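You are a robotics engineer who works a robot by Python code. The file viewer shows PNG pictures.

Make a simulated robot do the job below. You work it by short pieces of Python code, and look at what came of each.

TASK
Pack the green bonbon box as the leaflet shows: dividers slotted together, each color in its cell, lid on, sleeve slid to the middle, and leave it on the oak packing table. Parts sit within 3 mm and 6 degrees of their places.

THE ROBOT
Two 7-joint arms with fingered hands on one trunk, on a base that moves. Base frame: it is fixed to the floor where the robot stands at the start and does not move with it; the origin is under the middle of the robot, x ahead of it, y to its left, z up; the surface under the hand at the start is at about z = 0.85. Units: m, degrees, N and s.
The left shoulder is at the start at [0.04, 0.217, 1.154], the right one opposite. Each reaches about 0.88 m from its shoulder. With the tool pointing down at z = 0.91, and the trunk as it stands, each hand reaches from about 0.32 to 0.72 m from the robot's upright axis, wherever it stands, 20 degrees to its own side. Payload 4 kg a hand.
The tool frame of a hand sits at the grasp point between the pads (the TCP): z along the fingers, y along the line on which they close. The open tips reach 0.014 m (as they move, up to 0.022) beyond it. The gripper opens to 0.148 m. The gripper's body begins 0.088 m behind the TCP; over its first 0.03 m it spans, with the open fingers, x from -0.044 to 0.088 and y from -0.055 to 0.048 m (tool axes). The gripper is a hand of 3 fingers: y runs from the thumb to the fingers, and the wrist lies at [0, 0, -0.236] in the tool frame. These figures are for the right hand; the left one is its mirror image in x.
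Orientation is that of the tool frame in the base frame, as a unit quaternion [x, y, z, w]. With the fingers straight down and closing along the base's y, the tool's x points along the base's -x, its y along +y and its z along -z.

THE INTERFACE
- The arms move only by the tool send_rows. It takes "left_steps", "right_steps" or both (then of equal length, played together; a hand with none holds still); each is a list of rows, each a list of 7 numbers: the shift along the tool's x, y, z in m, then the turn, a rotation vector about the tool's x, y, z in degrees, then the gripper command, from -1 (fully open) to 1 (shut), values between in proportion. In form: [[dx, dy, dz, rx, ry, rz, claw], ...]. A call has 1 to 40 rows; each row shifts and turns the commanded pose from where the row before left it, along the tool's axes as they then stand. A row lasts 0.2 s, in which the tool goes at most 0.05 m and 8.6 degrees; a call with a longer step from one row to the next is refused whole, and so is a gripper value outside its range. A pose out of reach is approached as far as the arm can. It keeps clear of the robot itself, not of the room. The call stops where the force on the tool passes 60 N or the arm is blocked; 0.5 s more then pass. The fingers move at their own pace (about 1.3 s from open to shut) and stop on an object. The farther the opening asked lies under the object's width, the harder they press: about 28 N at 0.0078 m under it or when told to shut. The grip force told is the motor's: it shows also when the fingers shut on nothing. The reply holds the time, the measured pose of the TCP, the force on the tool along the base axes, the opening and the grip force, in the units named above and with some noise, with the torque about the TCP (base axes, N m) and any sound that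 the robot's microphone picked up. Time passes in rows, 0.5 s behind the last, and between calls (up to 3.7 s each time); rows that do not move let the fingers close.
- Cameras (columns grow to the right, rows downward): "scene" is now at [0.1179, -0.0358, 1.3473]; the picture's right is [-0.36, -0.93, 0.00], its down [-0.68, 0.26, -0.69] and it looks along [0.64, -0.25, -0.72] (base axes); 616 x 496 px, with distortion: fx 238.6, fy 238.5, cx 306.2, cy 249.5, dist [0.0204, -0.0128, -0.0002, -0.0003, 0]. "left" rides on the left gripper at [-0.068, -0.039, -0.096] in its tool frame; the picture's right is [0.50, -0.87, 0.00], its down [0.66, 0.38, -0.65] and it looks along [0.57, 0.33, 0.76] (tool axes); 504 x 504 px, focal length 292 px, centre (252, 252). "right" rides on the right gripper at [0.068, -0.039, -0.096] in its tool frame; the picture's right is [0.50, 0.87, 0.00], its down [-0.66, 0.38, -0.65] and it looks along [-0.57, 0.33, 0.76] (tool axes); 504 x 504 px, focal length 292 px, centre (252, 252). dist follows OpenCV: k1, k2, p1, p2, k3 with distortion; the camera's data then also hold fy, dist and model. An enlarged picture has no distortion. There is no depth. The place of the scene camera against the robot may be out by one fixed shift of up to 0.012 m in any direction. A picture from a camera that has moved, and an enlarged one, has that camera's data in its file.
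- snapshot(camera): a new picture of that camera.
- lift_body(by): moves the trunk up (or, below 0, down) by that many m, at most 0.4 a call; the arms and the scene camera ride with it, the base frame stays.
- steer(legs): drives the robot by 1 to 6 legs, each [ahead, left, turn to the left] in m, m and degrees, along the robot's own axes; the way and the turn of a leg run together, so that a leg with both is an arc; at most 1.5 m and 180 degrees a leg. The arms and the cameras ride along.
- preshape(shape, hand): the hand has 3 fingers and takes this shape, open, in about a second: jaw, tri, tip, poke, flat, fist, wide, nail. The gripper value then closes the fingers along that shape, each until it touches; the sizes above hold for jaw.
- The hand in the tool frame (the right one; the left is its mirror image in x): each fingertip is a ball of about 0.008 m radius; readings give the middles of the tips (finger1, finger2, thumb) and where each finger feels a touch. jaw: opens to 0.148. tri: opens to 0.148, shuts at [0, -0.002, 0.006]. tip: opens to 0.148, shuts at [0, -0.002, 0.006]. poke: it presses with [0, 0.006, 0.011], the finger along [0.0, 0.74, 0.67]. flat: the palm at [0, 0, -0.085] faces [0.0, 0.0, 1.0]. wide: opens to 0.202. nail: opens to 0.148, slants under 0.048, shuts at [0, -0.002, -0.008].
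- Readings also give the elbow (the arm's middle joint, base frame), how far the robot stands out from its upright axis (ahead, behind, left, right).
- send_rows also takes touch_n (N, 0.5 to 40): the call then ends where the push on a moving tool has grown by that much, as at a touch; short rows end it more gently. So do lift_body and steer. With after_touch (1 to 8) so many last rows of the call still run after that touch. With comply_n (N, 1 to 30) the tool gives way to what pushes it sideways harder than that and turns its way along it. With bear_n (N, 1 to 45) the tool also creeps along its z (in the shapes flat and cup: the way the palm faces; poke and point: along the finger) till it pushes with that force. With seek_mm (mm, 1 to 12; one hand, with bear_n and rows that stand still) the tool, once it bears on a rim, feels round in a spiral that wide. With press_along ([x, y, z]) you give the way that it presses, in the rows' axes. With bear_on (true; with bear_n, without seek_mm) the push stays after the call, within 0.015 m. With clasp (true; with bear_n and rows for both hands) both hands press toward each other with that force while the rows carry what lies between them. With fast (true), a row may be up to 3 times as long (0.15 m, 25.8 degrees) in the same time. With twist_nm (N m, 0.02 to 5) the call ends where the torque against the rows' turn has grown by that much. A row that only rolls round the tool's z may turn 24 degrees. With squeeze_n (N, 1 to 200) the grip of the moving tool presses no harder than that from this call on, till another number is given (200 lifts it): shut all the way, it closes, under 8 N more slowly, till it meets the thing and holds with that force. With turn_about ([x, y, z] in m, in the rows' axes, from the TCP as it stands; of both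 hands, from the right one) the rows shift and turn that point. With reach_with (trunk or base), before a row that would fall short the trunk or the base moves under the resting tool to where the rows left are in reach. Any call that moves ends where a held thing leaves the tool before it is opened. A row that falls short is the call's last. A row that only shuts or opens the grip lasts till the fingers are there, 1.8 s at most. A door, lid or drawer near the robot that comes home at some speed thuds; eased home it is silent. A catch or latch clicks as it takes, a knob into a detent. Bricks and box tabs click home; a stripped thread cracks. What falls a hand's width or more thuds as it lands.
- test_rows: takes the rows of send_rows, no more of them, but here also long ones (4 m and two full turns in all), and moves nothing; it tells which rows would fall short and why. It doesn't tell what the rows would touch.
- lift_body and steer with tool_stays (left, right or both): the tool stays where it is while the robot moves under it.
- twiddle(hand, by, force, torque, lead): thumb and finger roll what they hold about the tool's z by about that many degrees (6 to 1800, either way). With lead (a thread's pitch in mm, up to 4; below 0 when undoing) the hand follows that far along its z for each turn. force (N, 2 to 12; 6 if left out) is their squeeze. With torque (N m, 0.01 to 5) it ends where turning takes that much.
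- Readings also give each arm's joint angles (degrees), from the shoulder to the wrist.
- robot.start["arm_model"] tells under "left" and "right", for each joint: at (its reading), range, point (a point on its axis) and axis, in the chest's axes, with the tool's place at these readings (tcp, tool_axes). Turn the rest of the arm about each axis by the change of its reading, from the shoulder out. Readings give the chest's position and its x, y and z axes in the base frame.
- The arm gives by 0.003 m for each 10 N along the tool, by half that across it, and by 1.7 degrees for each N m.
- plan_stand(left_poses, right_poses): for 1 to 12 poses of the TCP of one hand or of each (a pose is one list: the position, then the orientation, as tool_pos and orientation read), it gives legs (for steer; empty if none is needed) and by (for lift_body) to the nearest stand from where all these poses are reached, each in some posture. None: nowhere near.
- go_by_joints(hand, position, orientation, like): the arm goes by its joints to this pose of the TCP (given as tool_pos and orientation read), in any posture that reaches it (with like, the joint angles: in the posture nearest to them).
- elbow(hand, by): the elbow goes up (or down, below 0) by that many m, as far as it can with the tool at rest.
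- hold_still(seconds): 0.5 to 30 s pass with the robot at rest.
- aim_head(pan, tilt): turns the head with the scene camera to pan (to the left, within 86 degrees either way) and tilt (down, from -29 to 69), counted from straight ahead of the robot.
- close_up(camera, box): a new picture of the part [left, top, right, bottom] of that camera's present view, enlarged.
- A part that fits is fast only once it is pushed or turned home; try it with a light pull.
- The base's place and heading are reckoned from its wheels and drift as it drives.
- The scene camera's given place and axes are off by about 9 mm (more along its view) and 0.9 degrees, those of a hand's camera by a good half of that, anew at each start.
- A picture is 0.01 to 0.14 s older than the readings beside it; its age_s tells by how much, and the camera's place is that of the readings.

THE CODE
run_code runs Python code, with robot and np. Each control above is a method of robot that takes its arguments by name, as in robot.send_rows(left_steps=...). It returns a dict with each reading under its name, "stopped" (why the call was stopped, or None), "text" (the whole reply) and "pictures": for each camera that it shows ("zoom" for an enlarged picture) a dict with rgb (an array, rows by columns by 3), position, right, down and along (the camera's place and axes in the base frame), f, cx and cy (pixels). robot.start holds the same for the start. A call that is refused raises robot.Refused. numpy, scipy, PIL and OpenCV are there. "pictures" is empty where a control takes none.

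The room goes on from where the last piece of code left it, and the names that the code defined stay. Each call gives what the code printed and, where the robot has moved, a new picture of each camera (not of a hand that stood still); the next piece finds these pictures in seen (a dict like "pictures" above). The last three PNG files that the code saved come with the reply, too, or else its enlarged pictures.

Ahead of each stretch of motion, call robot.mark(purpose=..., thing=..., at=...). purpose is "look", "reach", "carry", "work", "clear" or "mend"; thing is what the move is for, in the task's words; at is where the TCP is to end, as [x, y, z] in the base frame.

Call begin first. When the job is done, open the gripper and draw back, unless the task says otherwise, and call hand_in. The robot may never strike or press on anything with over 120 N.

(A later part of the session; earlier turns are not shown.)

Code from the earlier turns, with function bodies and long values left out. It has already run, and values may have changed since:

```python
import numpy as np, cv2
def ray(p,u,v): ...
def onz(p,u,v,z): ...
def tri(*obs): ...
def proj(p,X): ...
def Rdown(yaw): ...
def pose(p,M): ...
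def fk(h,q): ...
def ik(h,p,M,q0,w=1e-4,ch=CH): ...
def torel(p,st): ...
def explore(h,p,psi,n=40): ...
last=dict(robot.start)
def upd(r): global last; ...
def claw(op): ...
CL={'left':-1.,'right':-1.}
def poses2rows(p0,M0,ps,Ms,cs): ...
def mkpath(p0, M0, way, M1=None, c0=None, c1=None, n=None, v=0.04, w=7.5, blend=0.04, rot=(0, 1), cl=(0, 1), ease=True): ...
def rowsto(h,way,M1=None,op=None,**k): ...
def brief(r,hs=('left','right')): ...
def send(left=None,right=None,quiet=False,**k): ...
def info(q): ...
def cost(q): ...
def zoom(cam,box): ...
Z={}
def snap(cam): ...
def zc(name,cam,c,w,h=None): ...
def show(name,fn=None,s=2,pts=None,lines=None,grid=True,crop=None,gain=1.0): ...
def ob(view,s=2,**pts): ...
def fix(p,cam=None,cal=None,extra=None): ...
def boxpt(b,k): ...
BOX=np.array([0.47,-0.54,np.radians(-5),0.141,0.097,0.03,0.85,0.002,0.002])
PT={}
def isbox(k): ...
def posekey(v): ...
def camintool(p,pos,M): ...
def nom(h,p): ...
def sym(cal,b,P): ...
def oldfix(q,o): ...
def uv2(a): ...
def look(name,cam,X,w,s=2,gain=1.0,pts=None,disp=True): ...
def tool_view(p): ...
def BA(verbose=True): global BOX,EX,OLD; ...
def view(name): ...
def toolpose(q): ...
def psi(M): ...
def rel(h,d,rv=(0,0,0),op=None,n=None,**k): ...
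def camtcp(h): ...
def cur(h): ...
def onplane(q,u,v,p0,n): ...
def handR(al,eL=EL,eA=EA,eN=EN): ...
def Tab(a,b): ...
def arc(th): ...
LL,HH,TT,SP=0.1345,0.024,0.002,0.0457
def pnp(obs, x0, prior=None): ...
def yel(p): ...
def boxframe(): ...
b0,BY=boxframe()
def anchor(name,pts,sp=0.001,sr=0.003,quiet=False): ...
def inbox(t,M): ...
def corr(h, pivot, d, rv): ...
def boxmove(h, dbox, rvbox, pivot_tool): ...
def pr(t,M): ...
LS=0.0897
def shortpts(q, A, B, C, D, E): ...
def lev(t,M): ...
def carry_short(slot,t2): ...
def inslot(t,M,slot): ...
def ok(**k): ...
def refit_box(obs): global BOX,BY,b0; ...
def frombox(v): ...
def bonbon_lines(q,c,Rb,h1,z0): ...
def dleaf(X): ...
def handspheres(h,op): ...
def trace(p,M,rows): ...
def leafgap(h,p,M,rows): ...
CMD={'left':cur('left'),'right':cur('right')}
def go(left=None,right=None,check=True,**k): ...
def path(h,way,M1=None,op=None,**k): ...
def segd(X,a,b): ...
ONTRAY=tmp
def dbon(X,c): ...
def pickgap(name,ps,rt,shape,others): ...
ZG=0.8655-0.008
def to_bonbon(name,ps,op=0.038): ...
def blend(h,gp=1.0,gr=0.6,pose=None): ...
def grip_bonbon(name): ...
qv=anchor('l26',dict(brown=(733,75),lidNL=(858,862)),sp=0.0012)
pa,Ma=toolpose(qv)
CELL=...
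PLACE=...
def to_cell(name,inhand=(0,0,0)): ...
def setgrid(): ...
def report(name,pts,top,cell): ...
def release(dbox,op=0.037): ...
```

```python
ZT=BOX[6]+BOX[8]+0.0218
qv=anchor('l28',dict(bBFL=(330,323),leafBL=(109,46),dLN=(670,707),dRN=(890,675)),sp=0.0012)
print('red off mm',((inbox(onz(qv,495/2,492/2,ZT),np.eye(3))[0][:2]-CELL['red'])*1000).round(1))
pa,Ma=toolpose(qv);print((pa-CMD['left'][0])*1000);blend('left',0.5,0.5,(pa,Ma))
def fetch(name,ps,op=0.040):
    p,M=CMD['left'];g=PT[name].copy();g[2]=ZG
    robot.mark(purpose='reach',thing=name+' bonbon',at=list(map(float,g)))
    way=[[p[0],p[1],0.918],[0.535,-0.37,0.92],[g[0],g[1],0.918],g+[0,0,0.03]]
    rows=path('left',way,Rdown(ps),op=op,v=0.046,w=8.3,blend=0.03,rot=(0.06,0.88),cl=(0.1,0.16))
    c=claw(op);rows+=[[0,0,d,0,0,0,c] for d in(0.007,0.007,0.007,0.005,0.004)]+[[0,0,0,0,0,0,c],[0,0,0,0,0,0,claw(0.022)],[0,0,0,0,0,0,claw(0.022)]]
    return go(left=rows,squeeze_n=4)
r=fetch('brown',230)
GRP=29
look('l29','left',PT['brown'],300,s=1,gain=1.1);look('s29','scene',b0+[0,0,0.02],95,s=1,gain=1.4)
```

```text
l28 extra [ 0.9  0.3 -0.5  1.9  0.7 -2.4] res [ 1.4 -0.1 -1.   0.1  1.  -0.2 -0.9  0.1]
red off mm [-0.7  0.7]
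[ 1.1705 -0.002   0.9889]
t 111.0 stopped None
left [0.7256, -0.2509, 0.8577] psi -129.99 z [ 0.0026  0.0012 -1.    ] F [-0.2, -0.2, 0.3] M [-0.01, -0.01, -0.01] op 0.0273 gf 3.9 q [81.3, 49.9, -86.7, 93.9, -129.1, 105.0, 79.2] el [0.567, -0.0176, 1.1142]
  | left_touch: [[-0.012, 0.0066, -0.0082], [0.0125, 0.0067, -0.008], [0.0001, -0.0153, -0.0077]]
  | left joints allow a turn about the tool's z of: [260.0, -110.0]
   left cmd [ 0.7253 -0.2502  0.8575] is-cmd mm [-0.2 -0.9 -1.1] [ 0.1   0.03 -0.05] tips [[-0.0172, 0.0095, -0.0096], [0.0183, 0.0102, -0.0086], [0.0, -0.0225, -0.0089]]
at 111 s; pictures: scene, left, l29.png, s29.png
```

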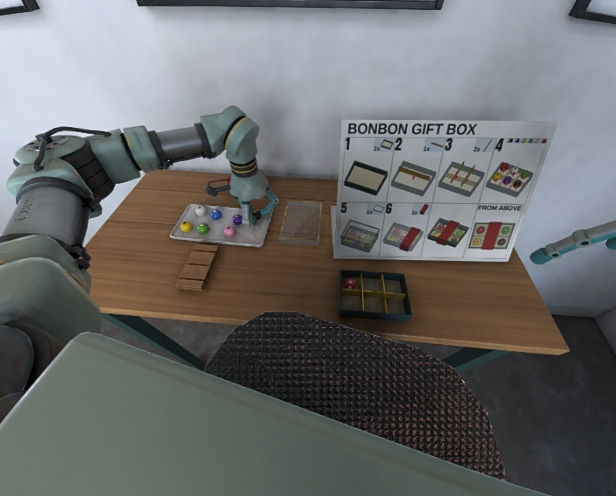

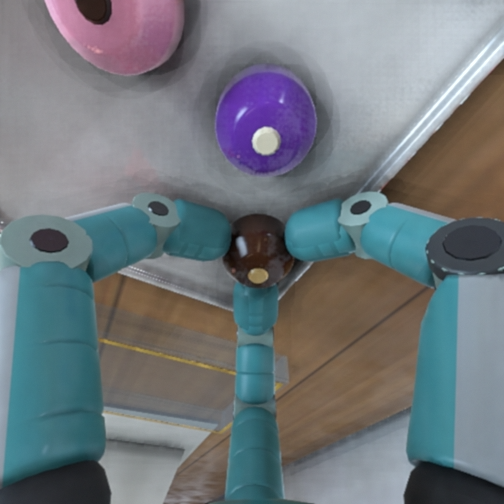

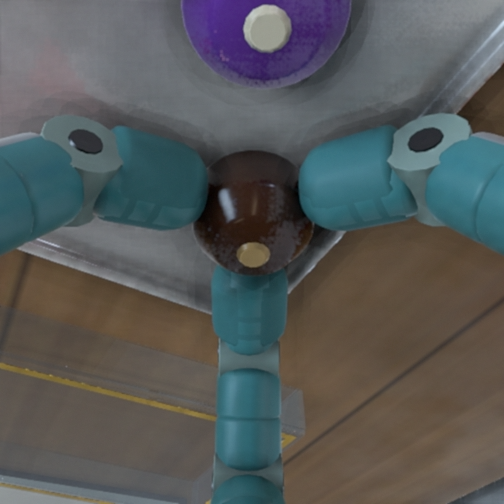

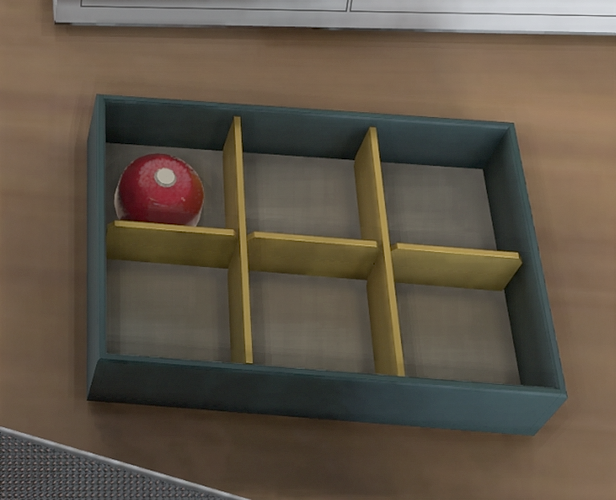

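```python
for k in PLACE: PLACE[k]=(PLACE[k][0],0.0380)
IH=(0,-0.0007,0)
r=to_cell('brown',IH)
GRP=30
def lookcell(tag,name):
    look('l'+tag,'left',frombox([*CELL[name],-0.03]),504,gain=1.5)
    q=fix(Z['l'+tag]);out={}
    for k in ['bTFL','bTFR','bTNL','bTNR','bBFL','bBFR','bBNL','bBNR','dLN','dLF','dRN','dRF','xL','xR','leafBL']+[n+'_in' for n in PLACED]:
        uv=proj(q,boxpt(BOX,k) if isbox(k) else PT[k])[0]*2
        if (uv>0).all() and (uv<1008).all(): out[k]=uv.round(0).astype(int).tolist()
    print(out);print('implied off',((inbox(*cur('left'))[0][:2]-CELL[name])*1000).round(1))
PLACED=['red'];PT['red_in']=onz(qv,495/2,492/2,ZT)
lookcell('30','brown')
```

```text
t 115.8 stopped None
left [0.4441, -0.5729, 0.882] psi 159.38 z [-0.0028  0.0005 -1.    ] F [-0.1, -0.1, -0.7] M [-0.01, -0.02, -0.01] op 0.0273 gf 3.7 q [86.6, 0.2, -92.4, 107.7, -128.3, 107.6, 70.8] el [0.5774, -0.3257, 1.1255]
  | left_touch: [[-0.0118, 0.006, -0.0074], [0.013, 0.0056, -0.0085], [-0.0003, -0.0159, -0.008]]
  | left joints allow a turn about the tool's z of: [250.0, -130.0]
   left cmd [ 0.4429 -0.572   0.8803] is-cmd mm [-1.3  0.6 -0.5] [-0.29 -0.02 -0.14] tips [[-0.0176, 0.0096, -0.0089], [0.0183, 0.0102, -0.0086], [0.0, -0.0225, -0.0089]]
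{'bTFR': [928, 343], 'bTNR': [516, 600], 'bBFR': [849, 277], 'bBNR': [515, 516], 'dLN': [164, 326], 'dRN': [373, 473], 'dRF': [762, 121], 'xL': [304, 112], 'xR': [528, 333]}
implied off [-0.6  2. ]
at 116 s; pictures: scene, left, l30.png
```

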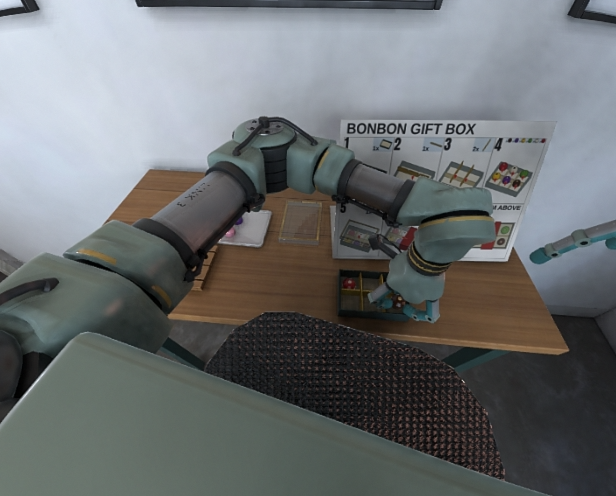

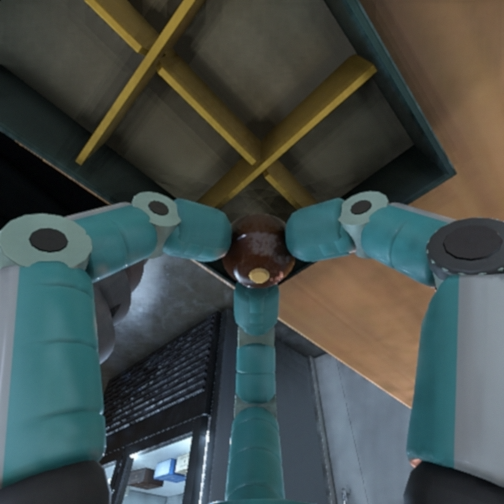

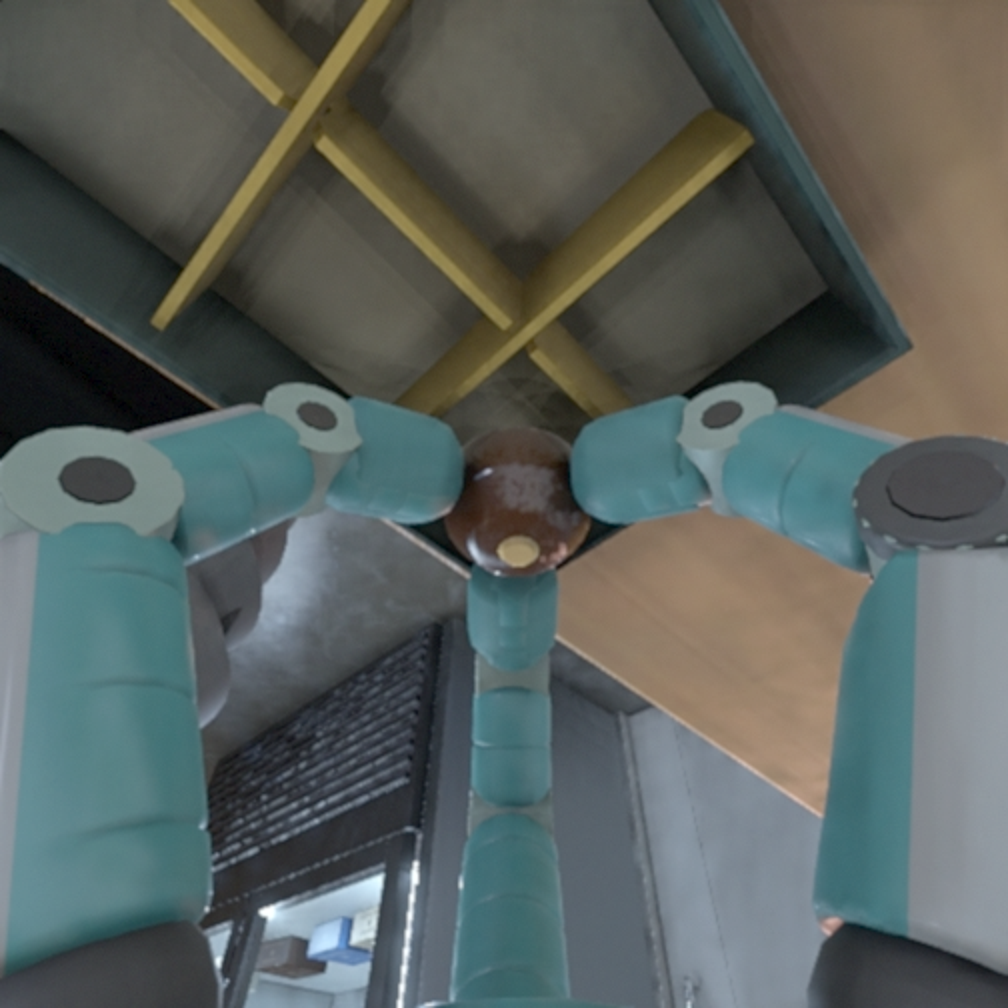

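```python
def settle(tag,name,pts,top):
    c,pa,Ma=report('l'+tag,pts,top,name);off=c[:2]-CELL[name]
    blend('left',0.4,0.4,(pa,Ma))
    assert np.abs(off).max()<0.004
    d=[-off[0],-off[1],0] if np.linalg.norm(off)>0.0013 else [0,0,0]
    r=release(d);ONTRAY.remove(name);PLACED.append(name);PT[name+'_in']=frombox([*CELL[name],-(ZT-BOX[6])])
settle('30','brown',dict(bTFR=(913,348),dLN=(158,327),dRF=(750,138),xL=(299,119),xR=(522,337)),(518,551))
```

```text
l30 extra [ 0.8 -0.5 -1.3 -0.4  6.1 -4.5] res [ 0.   1.3  0.9  0.9 -0.3 -2.7  0.3  0.5 -0.9  0.5]
in hand [ 0.0008 -0.0009 -0.0186] hand [ 0.0456  0.0237 -0.0296] off mm [ 0.6 -0.6]
tips [[0.0261, 0.0285, -0.0385], [0.0608, 0.0381, -0.0383], [0.0512, 0.0018, -0.0384]]
t 117.7 stopped None
left [0.4439, -0.5724, 0.8819] psi 159.38 z [-0.0028  0.0005 -1.    ] F [-0.8, -0.6, 1.3] M [0.04, 0.01, 0.0] op 0.0372 gf 0.0 q [86.6, 0.3, -92.4, 107.9, -128.4, 107.6, 70.9] el [0.5786, -0.3245, 1.1278]
  | left joints allow a turn about the tool's z of: [250.0, -130.0]
   left cmd [ 0.4432 -0.572   0.8804] is-cmd mm [ 0.4  0.2 -0. ] [-0.04 -0.06 -0.06] tips [[-0.023, 0.0132, -0.0074], [0.023, 0.013, -0.0086], [-0.0001, -0.0261, -0.0089]]
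at 118 s; pictures: scene, left
```

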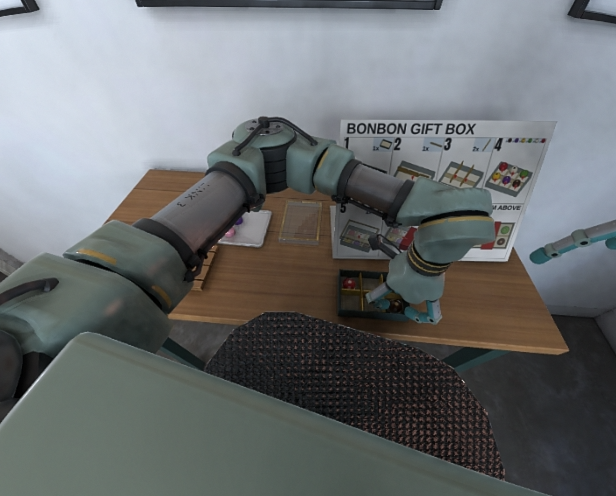

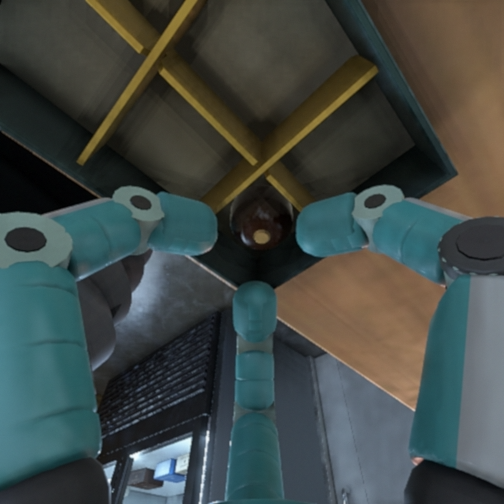

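```python
GRP=31
look('l31','left',frombox([*CELL['brown'],-0.02]),252,gain=1.6);look('s31','scene',b0+[0,0,0.02],95,gain=1.5)
```

```text
at 118 s; pictures: l31.png, s31.png
```

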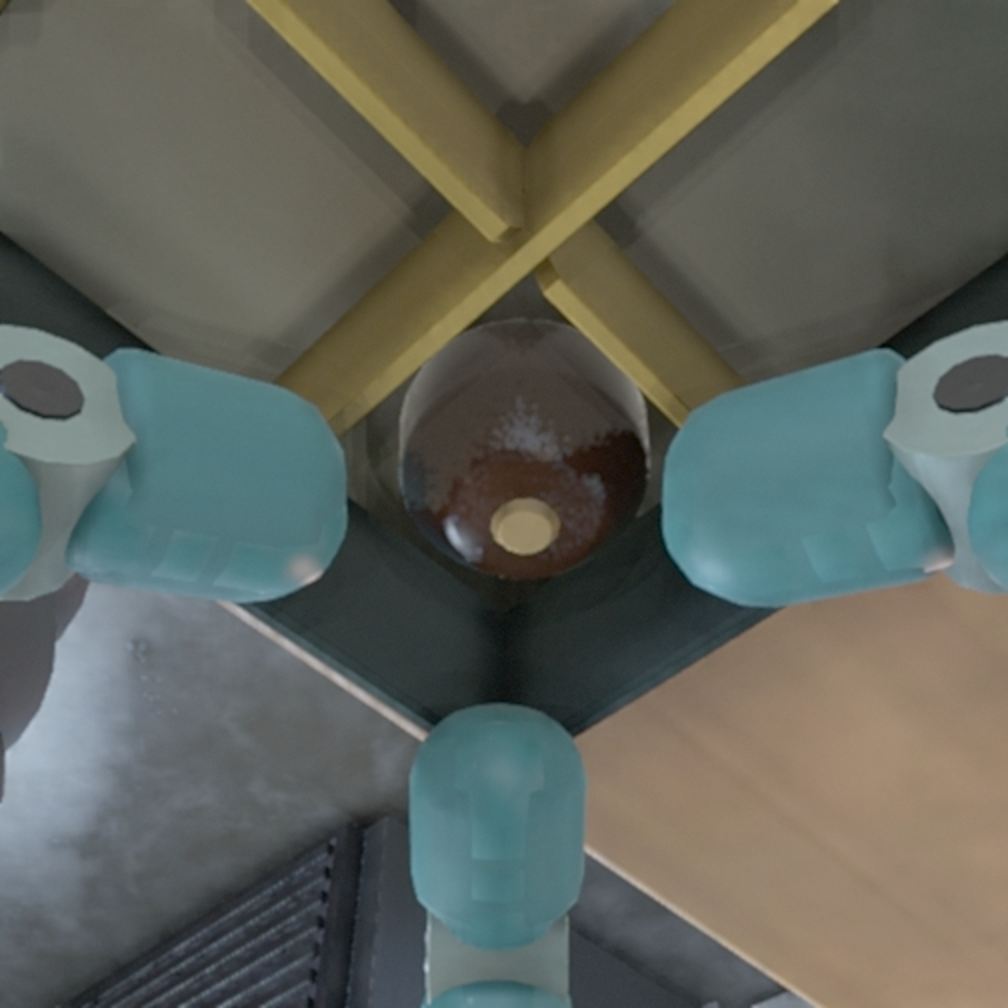

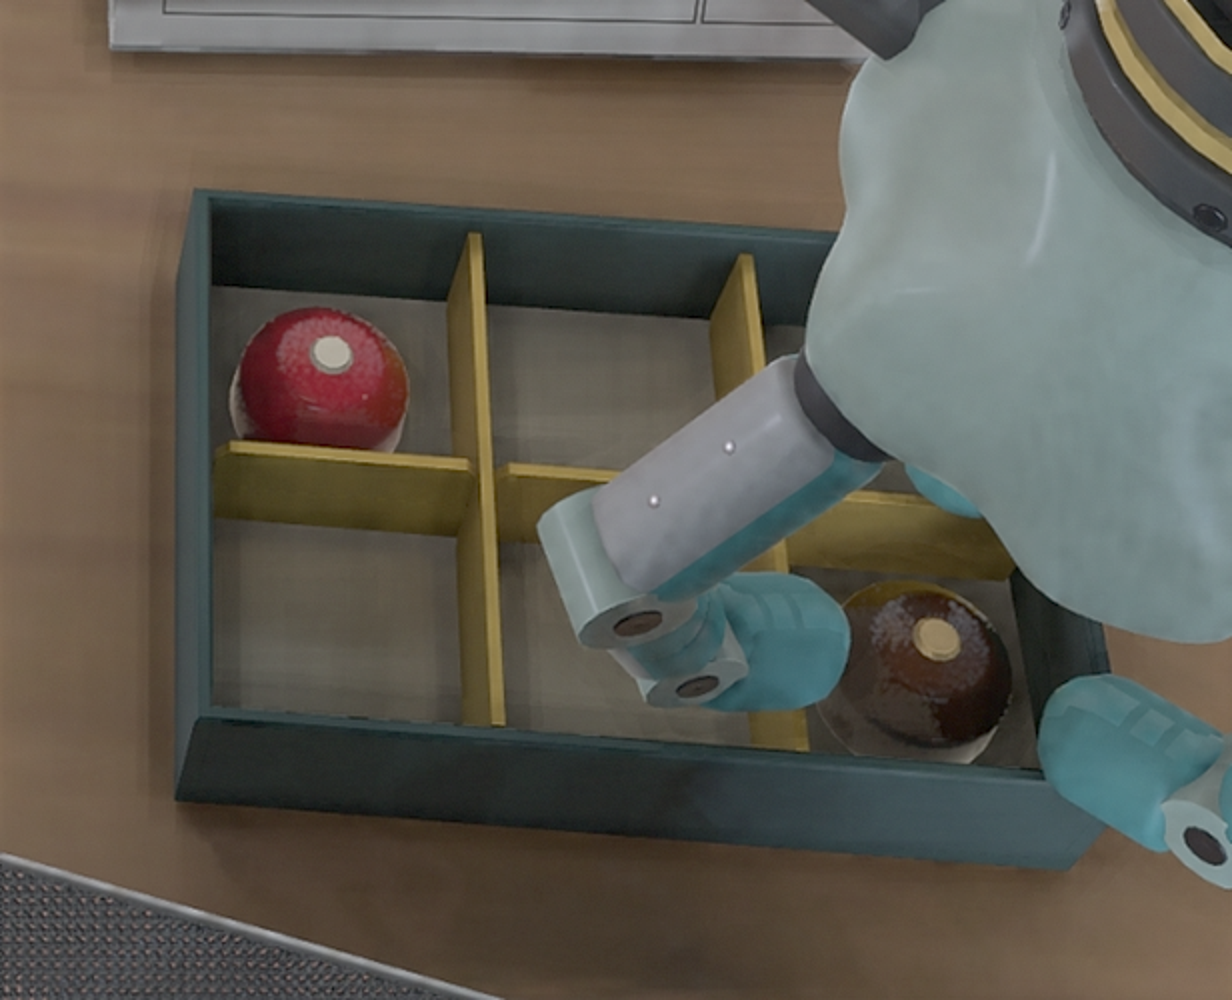

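```python
qs=anchor('s31',dict(leafBL=(110,49),bTFL=(194,189),bTNL=(196,718),bBNL=(175,800),bBNR=(1070,870),dLF=(476,234),dRF=(745,254),dLN=(499,723)))
ql=anchor('l31',dict(xR=(529,260)),sp=0.001)
X,e=tri((qs,937/2,638/2),(ql,524/2,529/2));print(e,inbox(X,np.eye(3))[0])
def offs(qs,d):
    for k,uv in d.items(): print(k,'off mm',((inbox(onz(qs,uv[0]/2,uv[1]/2,ZT),np.eye(3))[0][:2]-CELL[k])*1000).round(1))
offs(qs,dict(red=(332,353),brown=(937,638)));offs(ql,dict(brown=(524,529)))
```

```text
s31 extra [ 0.7  0.9 -0.1  2.4 -1.7  1.5] res [ 0.9 -1.5  0.7 -0.5 -0.5  0.2  0.1 -0.6 -0.5 -0.1 -1.7  0.7 -1.5 -0.1  2.6  1.6]
l31 extra [-1.  -0.3 -0.   0.3 -0.9 -0.3] res [-0.1 -0. ]
[0.1, 0.1] [ 0.0467  0.0226 -0.0245]
red off mm [-1.2  2.6]
brown off mm [ 0.4 -0.5]
brown off mm [-0.1 -1.6]
at 118 s; pictures: none, as the robot has not moved
```

```python
ZT=BOX[6]+0.0247
CELL={k:(np.sign(v[0])*0.0458,np.sign(v[1])*0.0234) for k,v in CELL.items()}
PT['red_in']=frombox([-0.047,-0.0218,-0.0247]);PT['brown_in']=X
r=fetch('purple',172)
print(r['left_touch'])
```

```text
t 124.0 stopped None
left [0.7109, -0.2015, 0.8588] psi 171.89 z [-0.0002 -0.0028 -1.    ] F [0.3, 0.4, 0.8] M [0.04, -0.01, -0.01] op 0.0259 gf 4.9 q [88.5, 57.3, -97.8, 98.9, -121.8, 97.0, 22.5] el [0.5455, 0.0232, 1.1375]
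  | left_touch: [[-0.0123, 0.0052, -0.0079], [0.0126, 0.006, -0.0078], [0.0005, -0.0154, -0.0067]]
  | left joints allow a turn about the tool's z of: [200.0, -180.0]
   left cmd [ 0.7093 -0.2012  0.8575] is-cmd mm [ 0.6 -0.9  0.6] [0.17 0.11 0.08] tips [[-0.0163, 0.0099, -0.0081], [0.0174, 0.01, -0.0085], [-0.0003, -0.0222, -0.008]]
[[-0.0123, 0.0052, -0.0079], [0.0126, 0.006, -0.0078], [0.0005, -0.0154, -0.0067]]
at 124 s; pictures: scene, left
```

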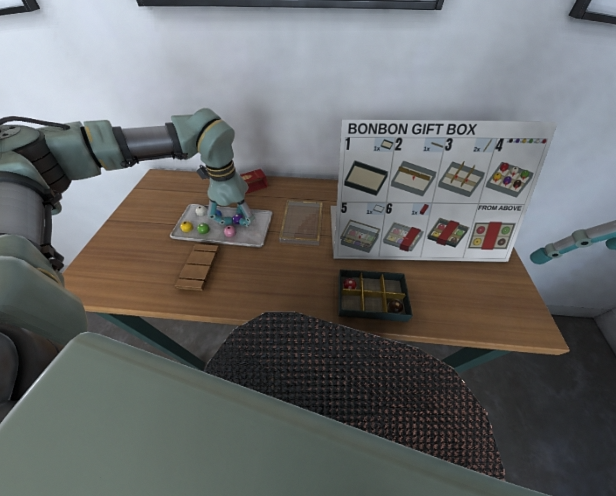

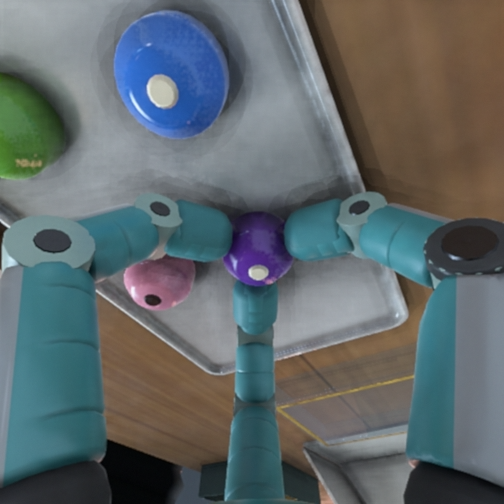

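```python
IH=(0,-0.001,0)
r=to_cell('purple',IH)
GRP=32
lookcell('32','purple');look('s32','scene',[0.70,-0.17,0.86],110,s=1)
```

```text
t 129.3 stopped None
left [0.4488, -0.5265, 0.8804] psi 173.84 z [ 0.  0. -1.] F [0.4, -0.1, 0.1] M [0.02, 0.01, 0.01] op 0.0252 gf 4.3 q [85.5, 6.8, -91.5, 116.6, -130.5, 109.7, 86.5] el [0.593, -0.2862, 1.1211]
  | left_touch: [[-0.012, 0.0057, -0.0071], [0.0128, 0.0053, -0.0069], [-0.0001, -0.0151, -0.0057]]
  | left joints allow a turn about the tool's z of: [270.0, -110.0]
   left cmd [ 0.4475 -0.5264  0.8803] is-cmd mm [ 0.1 -0.2 -0.1] [0.   0.04 0.25] tips [[-0.0168, 0.009, -0.008], [0.0184, 0.0094, -0.0084], [-0.0005, -0.0211, -0.0071]]
{'bTFR': [926, 574], 'bTNL': [152, 250], 'bTNR': [558, 685], 'bBFR': [866, 490], 'bBNL': [225, 198], 'bBNR': [552, 602], 'dLN': [370, 445], 'dLF': [831, 206], 'dRN': [486, 576], 'dRF': [874, 424], 'xL': [568, 342], 'xR': [658, 509], 'red_in': [626, 132], 'brown_in': [605, 592]}
implied off [0.1 0.9]
at 129 s; pictures: scene, left, l32.png, s32.png
```

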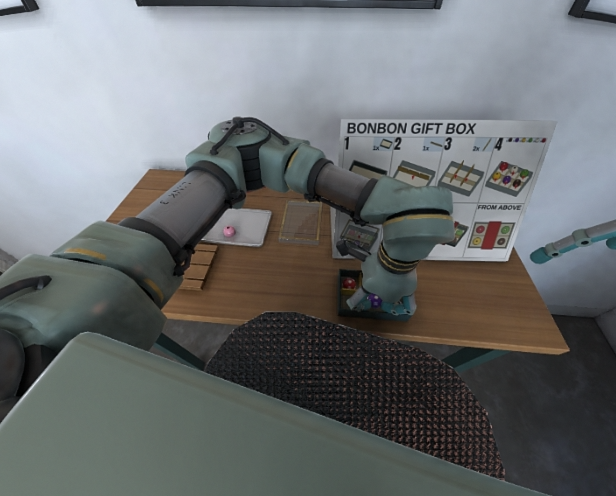

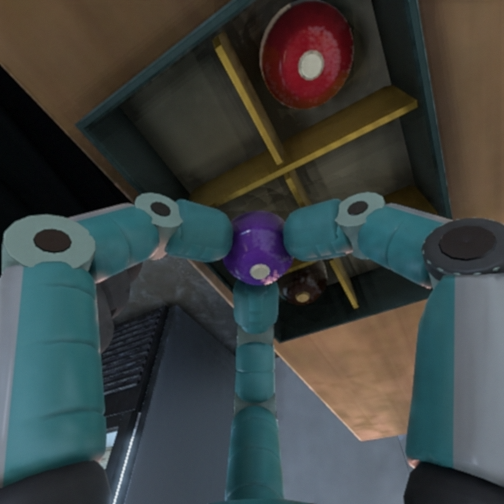

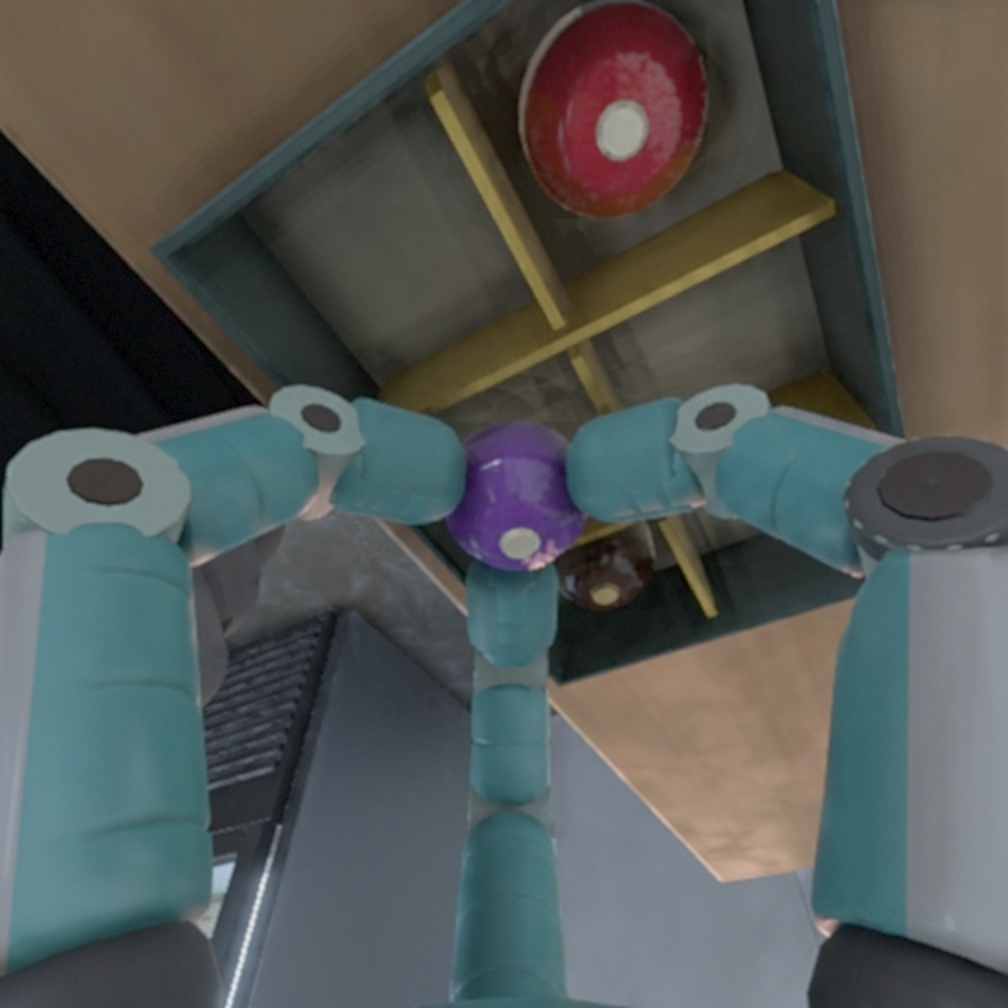

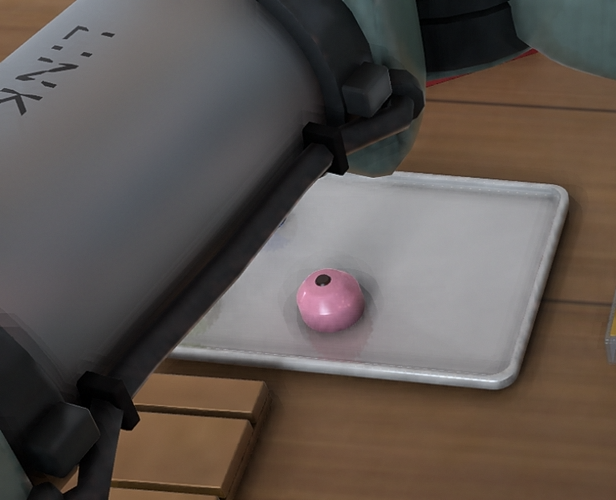

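```python
def report(name,pts,top,cell):
    qv=anchor(name,pts,sp=0.0012);pa,Ma=toolpose(qv);t=(np.mean(last['left_fingertips'],0)+np.mean(last['left_touch'],0))/2
    c=inbox(pa+Ma@(t*[1,1,0]),Ma)[0];print('in hand',t,'hand',inbox(pa,Ma)[0],'off mm',((c[:2]-CELL[cell])*1000).round(1));return c,pa,Ma
settle('32','purple',dict(bTNL=(151,249),dLF=(834,207),xL=(568,341),bTNR=(557,686),brown_in=(605,594)),None)
```

```text
l32 extra [-0.1 -0.1  0.4  0.2  0.6 -2. ] res [-0.1 -0.1 -0.2 -0.4  0.2  0.8  0.4  0.1 -0.1 -0.5]
in hand [ 0.0003 -0.0011 -0.0072] hand [ 0.0003  0.0244 -0.0291] off mm [ 0.6 -0.1]
t 130.4 stopped None
left [0.4488, -0.5263, 0.8805] psi 173.84 z [ 0.  0. -1.] F [-0.4, 0.3, 0.3] M [0.0, -0.01, 0.04] op 0.0358 gf 0.1 q [85.5, 6.8, -91.5, 116.6, -130.5, 109.7, 86.5] el [0.593, -0.2862, 1.1211]
  | left joints allow a turn about the tool's z of: [270.0, -110.0]
   left cmd [ 0.4475 -0.5265  0.8801] is-cmd mm [0.2 0.1 0.1] [0.01 0.03 0.18] tips [[-0.023, 0.0129, -0.0081], [0.0216, 0.0124, -0.0082], [-0.0001, -0.0263, -0.0086]]
at 130 s; pictures: scene, left
```

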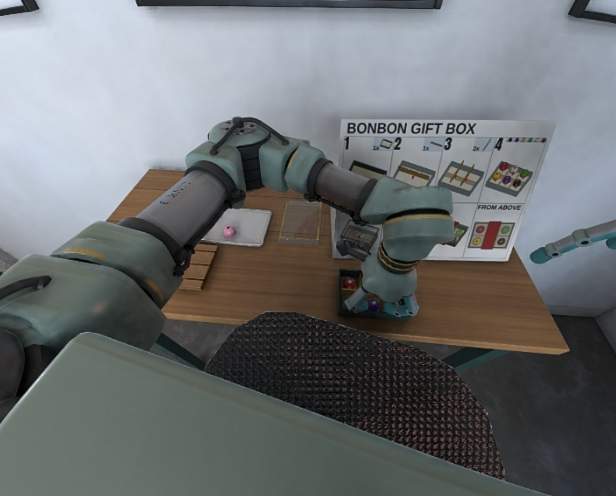

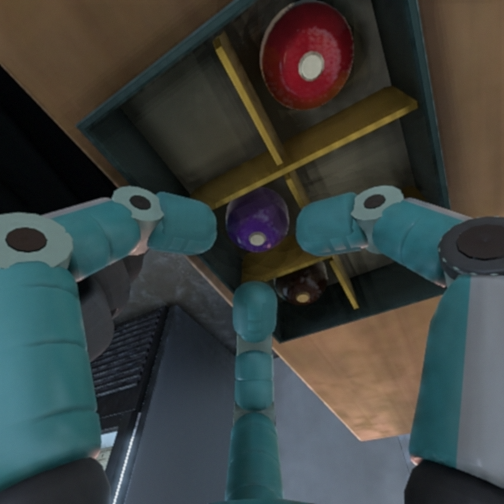

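```python
ZG=0.8570
r=fetch('green',190)
look('s33','scene',b0+[0,0,0.02],95,s=1,gain=1.4)
```

```text
t 136.6 stopped None
left [0.6784, -0.114, 0.8564] psi -169.86 z [ 0.0018 -0.0041 -1.    ] F [0.0, -0.4, 0.3] M [-0.01, 0.01, 0.0] op 0.0266 gf 2.7 q [86.4, 71.2, -95.8, 105.5, -123.2, 97.3, 33.4] el [0.4836, 0.0888, 1.1368]
  | left_touch: [[-0.0115, 0.0074, -0.0079], [0.0128, 0.0078, -0.008], [0.0007, -0.0151, -0.0077]]
  | left joints allow a turn about the tool's z of: [210.0, -140.0]
   left cmd [ 0.6777 -0.1151  0.857 ] is-cmd mm [-0.2  1.5 -3.3] [ 0.    0.16 -0.13] tips [[-0.0174, 0.0112, -0.0078], [0.0188, 0.0104, -0.0078], [-0.0005, -0.0213, -0.009]]
at 137 s; pictures: scene, left, s33.png
```

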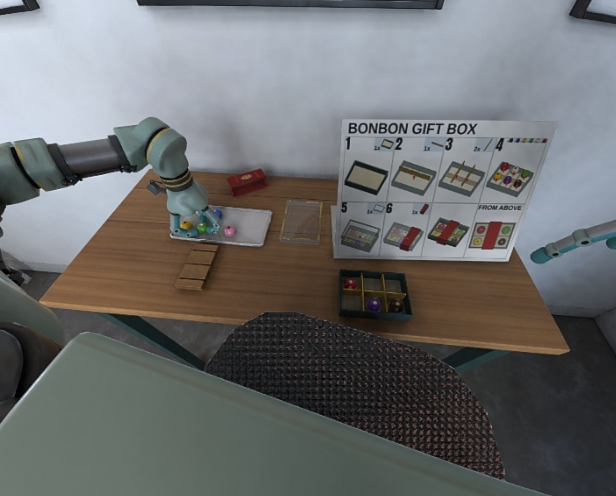

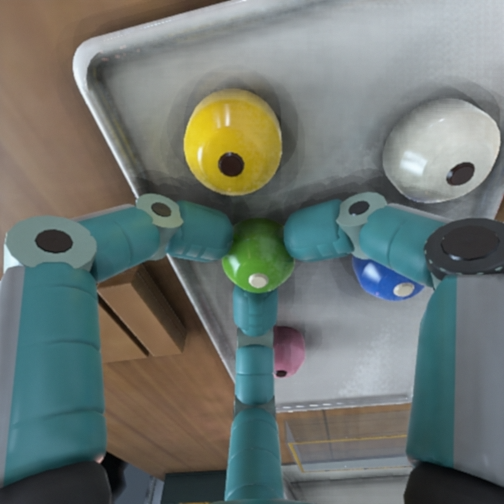

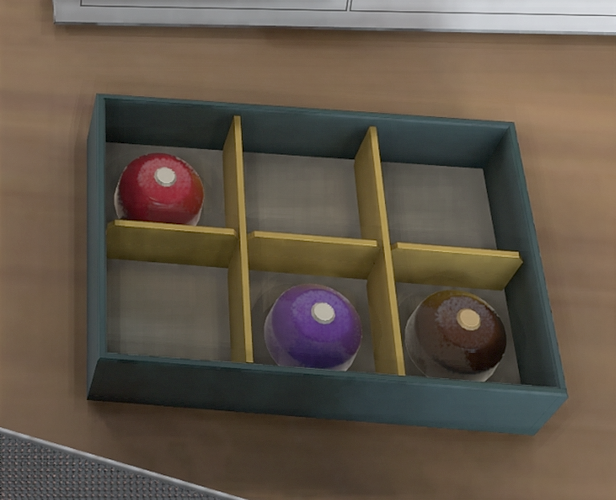

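```python
Z['l33']=dict(seen['left'],cam='left')
qv=anchor('l33',dict(yellow=(462,329),blue=(808,579),pink=(562,747)),sp=0.0015);w=onz(qv,460.5,174,0.8753);print(w,PT['white'],toolpose(qv)[0]-CMD['left'][0]);PT['white']=(w+PT['white'])/2
IH=(0.0004,0,0)
r=to_cell('green',IH)
GRP=34
lookcell('34','green')
```

```text
l33 extra [-0.4  0.5 -1.4  0.6  1.1 -1.8] res [-0.4  0.4  0.6 -0.4 -0.2 -0.1]
[ 0.7448 -0.0924  0.8753] [ 0.7449 -0.0928  0.8753] [-0.0003  0.0021 -0.0019]
t 142.6 stopped None
left [0.4926, -0.5768, 0.8806] psi 129.15 z [-0.0012 -0.0026 -1.    ] F [-0.3, 0.2, -0.7] M [0.02, -0.02, 0.04] op 0.0254 gf 3.1 q [90.4, 2.4, -96.0, 100.8, -122.4, 101.1, 34.5] el [0.5827, -0.313, 1.1485]
  | left_touch: [[-0.0106, 0.0064, -0.0063], [0.013, 0.0073, -0.0075], [0.0002, -0.0159, -0.0086]]
  | left joints allow a turn about the tool's z of: [210.0, -160.0]
   left cmd [ 0.4906 -0.5767  0.8803] is-cmd mm [ 1.4 -0.9 -0.8] [ 0.18  0.   -0.09] tips [[-0.0171, 0.0092, -0.0076], [0.0175, 0.0102, -0.0078], [0.0003, -0.0222, -0.0085]]
{'bTFR': [668, 430], 'bTNR': [523, 696], 'bBFR': [640, 355], 'bBNL': [63, 531], 'bBNR': [521, 613], 'dLN': [194, 626], 'dLF': [157, 315], 'dRN': [365, 653], 'dRF': [419, 378], 'xL': [180, 504], 'xR': [386, 544], 'red_in': [45, 388], 'brown_in': [465, 610], 'purple_in': [287, 582]}
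implied off [ 0.5 -1.7]
at 143 s; pictures: scene, left, l34.png
```

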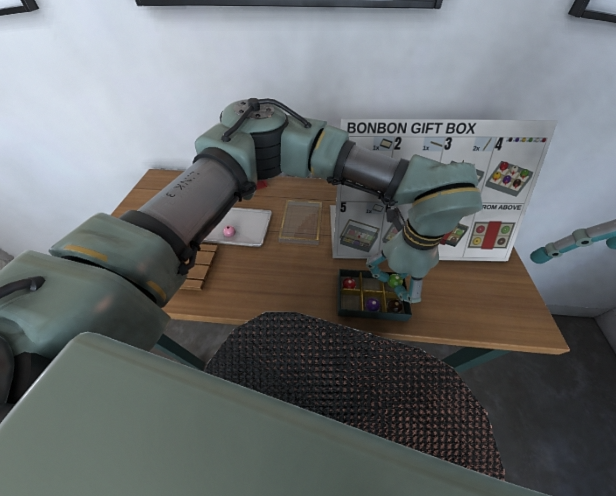

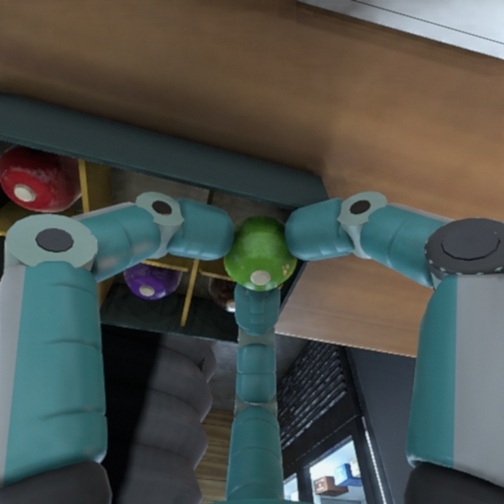

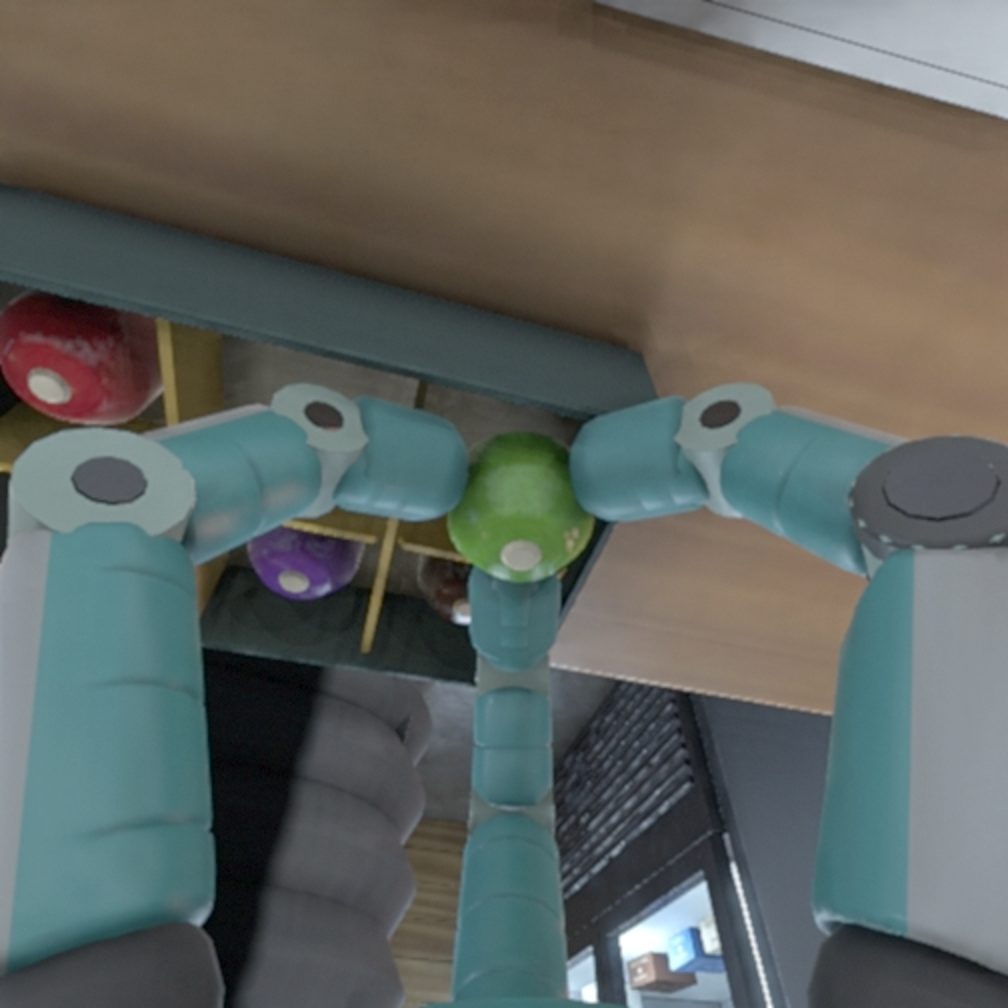

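```python
import inspect
settle('34','green',dict(bBFR=(642,353),dLF=(162,319),dRN=(366,652),dRF=(424,382),red_in=(48,386)),None)
print(ONTRAY,PLACED)
```

```text
l34 extra [-0.7 -0.5 -0.3 -2.4  1.2 -0.7] res [ 0.1  1.5 -0.3 -1.5  0.4  0.2 -0.7 -1.4  0.6  1.7]
in hand [ 0.0006 -0.0008 -0.0077] hand [ 0.0456 -0.0253 -0.0288] off mm [ 0.8 -2.1]
t 144.6 stopped None
left [0.491, -0.5745, 0.8828] psi 129.15 z [-0.0012 -0.0026 -1.    ] F [0.7, -0.5, 0.2] M [0.0, -0.01, -0.02] op 0.0365 gf 0.1 q [90.5, 2.5, -95.9, 101.4, -122.4, 101.2, 35.0] el [0.584, -0.3115, 1.1462]
  | left joints allow a turn about the tool's z of: [210.0, -160.0]
   left cmd [ 0.4893 -0.5757  0.88  ] is-cmd mm [-0.4  0.2  0.3] [ 0.01 -0.01 -0.08] tips [[-0.0226, 0.0128, -0.0083], [0.0231, 0.0129, -0.0072], [-0.0001, -0.0272, -0.0083]]
['yellow', 'white', 'red', 'pink', 'blue'] ['red', 'brown', 'purple', 'green']
at 145 s; pictures: scene, left
```

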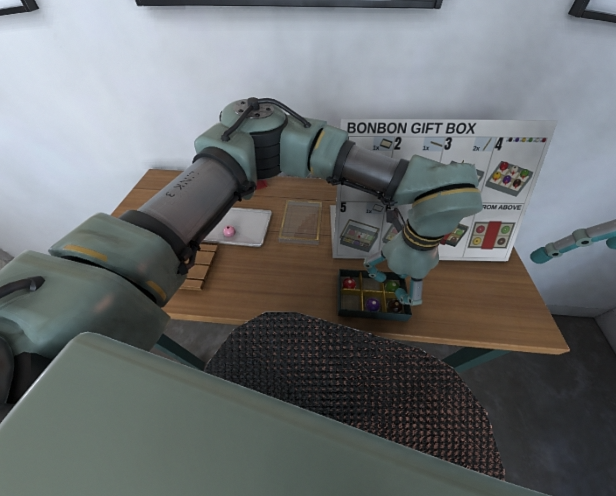

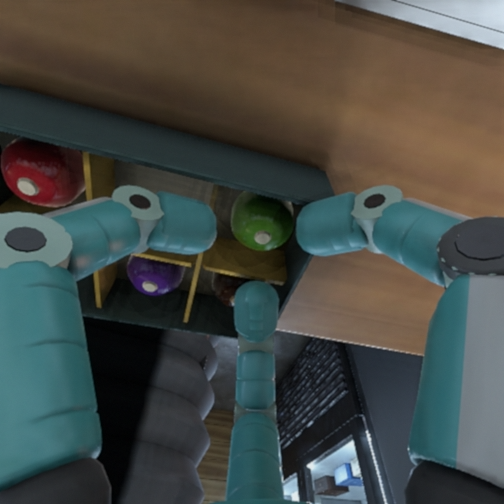

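```python
fetch('yellow',200)
print(last.get('left_touch'))
```

```text
t 150.9 stopped None
left [0.6881, -0.0657, 0.8578] psi -159.80 z [-0.0044  0.0006 -1.    ] F [0.4, 0.4, -0.6] M [0.01, 0.0, 0.0] op 0.0255 gf 4.0 q [86.6, 74.9, -95.4, 100.6, -122.4, 97.9, 34.4] el [0.467, 0.106, 1.1398]
  | left_touch: [[-0.0119, 0.0071, -0.0084], [0.0105, 0.0079, -0.008], [-0.0012, -0.0149, -0.0074]]
  | left joints allow a turn about the tool's z of: [210.0, -140.0]
   left cmd [ 0.6855 -0.0686  0.857 ] is-cmd mm [1.9 1.6 0.7] [-0.25 -0.14 -0.11] tips [[-0.0178, 0.01, -0.0082], [0.0156, 0.01, -0.008], [0.0001, -0.0208, -0.0082]]
[[-0.0119, 0.0071, -0.0084], [0.0105, 0.0079, -0.008], [-0.0012, -0.0149, -0.0074]]
at 151 s; pictures: scene, left
```

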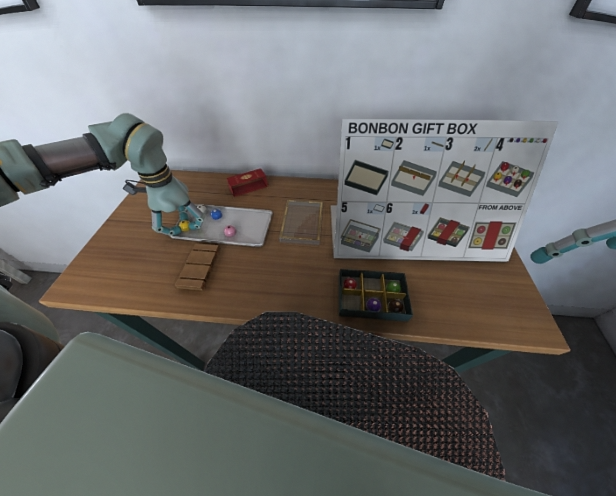

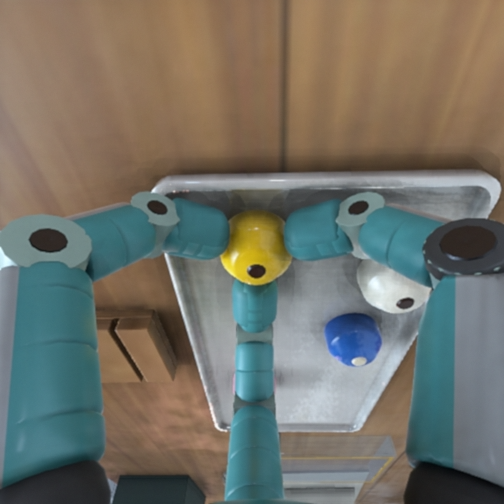

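```python
look('s35','scene',frombox([0,0,-0.02]),104,gain=1.8)
q=fix(Z['s35'])
print({k:(proj(q,boxpt(BOX,k) if isbox(k) else PT[k])[0]*2).round(0).tolist() for k in ['bTFL','bTFR','bTNL','bTNR','bBNL','bBNR','leafBL','red_in','green_in','purple_in','brown_in']})
print(Z['s35']['rgb'].shape)
```

```text
{'bTFL': [229.0, 212.0], 'bTFR': [992.0, 267.0], 'bTNL': [230.0, 698.0], 'bTNR': [1090.0, 767.0], 'bBNL': [210.0, 771.0], 'bBNR': [1027.0, 838.0], 'leafBL': [151.0, 82.0], 'red_in': [355.0, 363.0], 'green_in': [865.0, 393.0], 'purple_in': [635.0, 609.0], 'brown_in': [907.0, 626.0]}
(500, 616, 3)
at 151 s; pictures: s35.png
```

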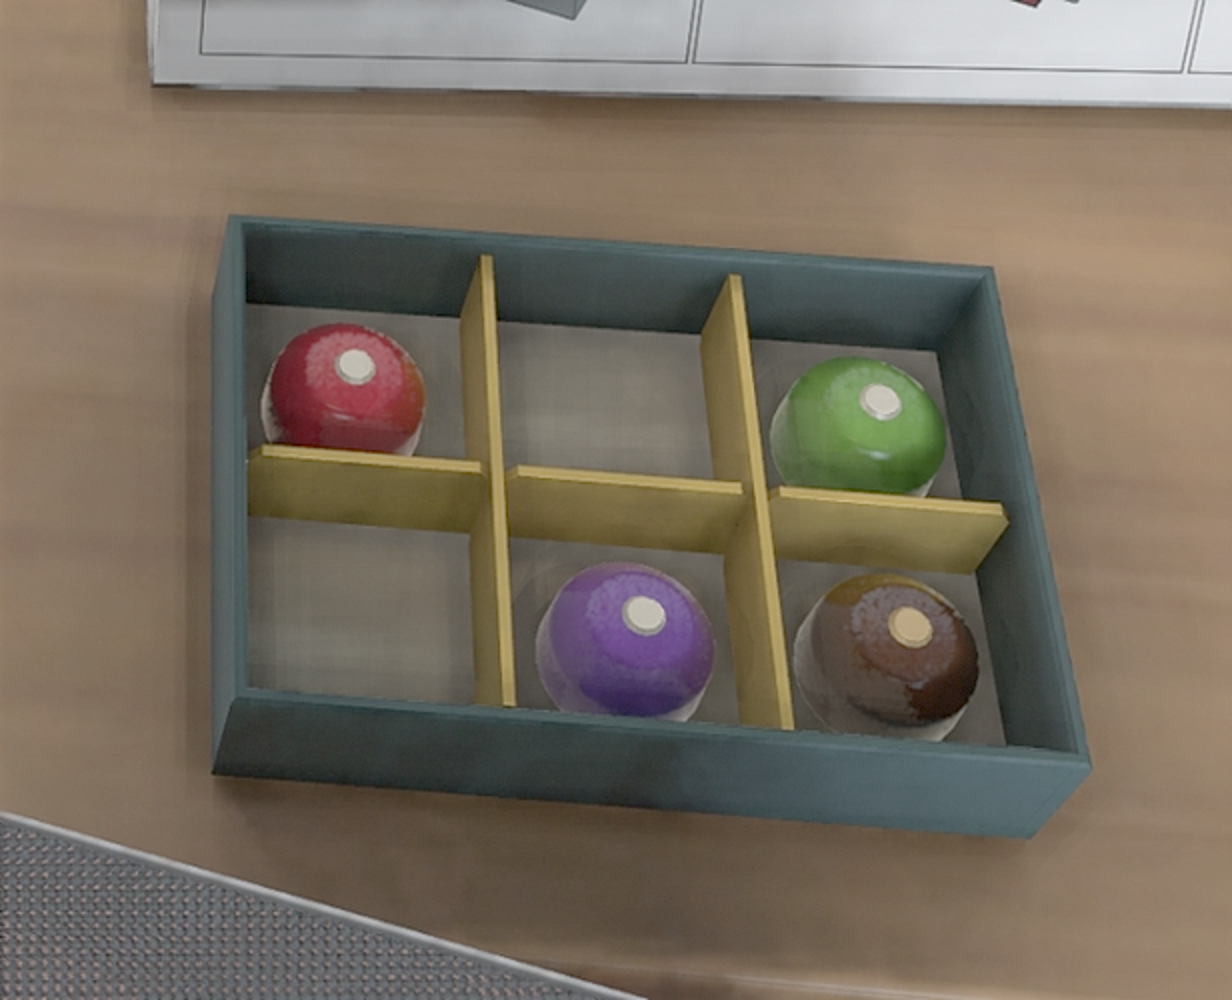

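```python
qs=anchor('s35',dict(bTFL=(229,215),bTFR=(993,268),bTNL=(231,699),bTNR=(1091,768),bBNL=(212,773),bBNR=(1030,838),leafBL=(153,84)))
offs(qs,dict(red=(355,366),green=(880,400),purple=(644,615),brown=(910,626)))
print(ZT, PT['red_in'])
```

```text
s35 extra [ 0.1  0.  -0.4  0.9 -0.6  1.1] res [ 0.6 -0.5 -0.  -0.2  0.2  0.3  0.2 -0.1 -0.1  0.  -0.5  0.4 -0.4 -0. ]
red off mm [-1.3  2. ]
green off mm [2.3 1.1]
purple off mm [1.3 0.8]
brown off mm [ 1.2 -1. ]
0.8755105696052978 [ 0.4983 -0.4844  0.8755]
at 151 s; pictures: none, as the robot has not moved
```

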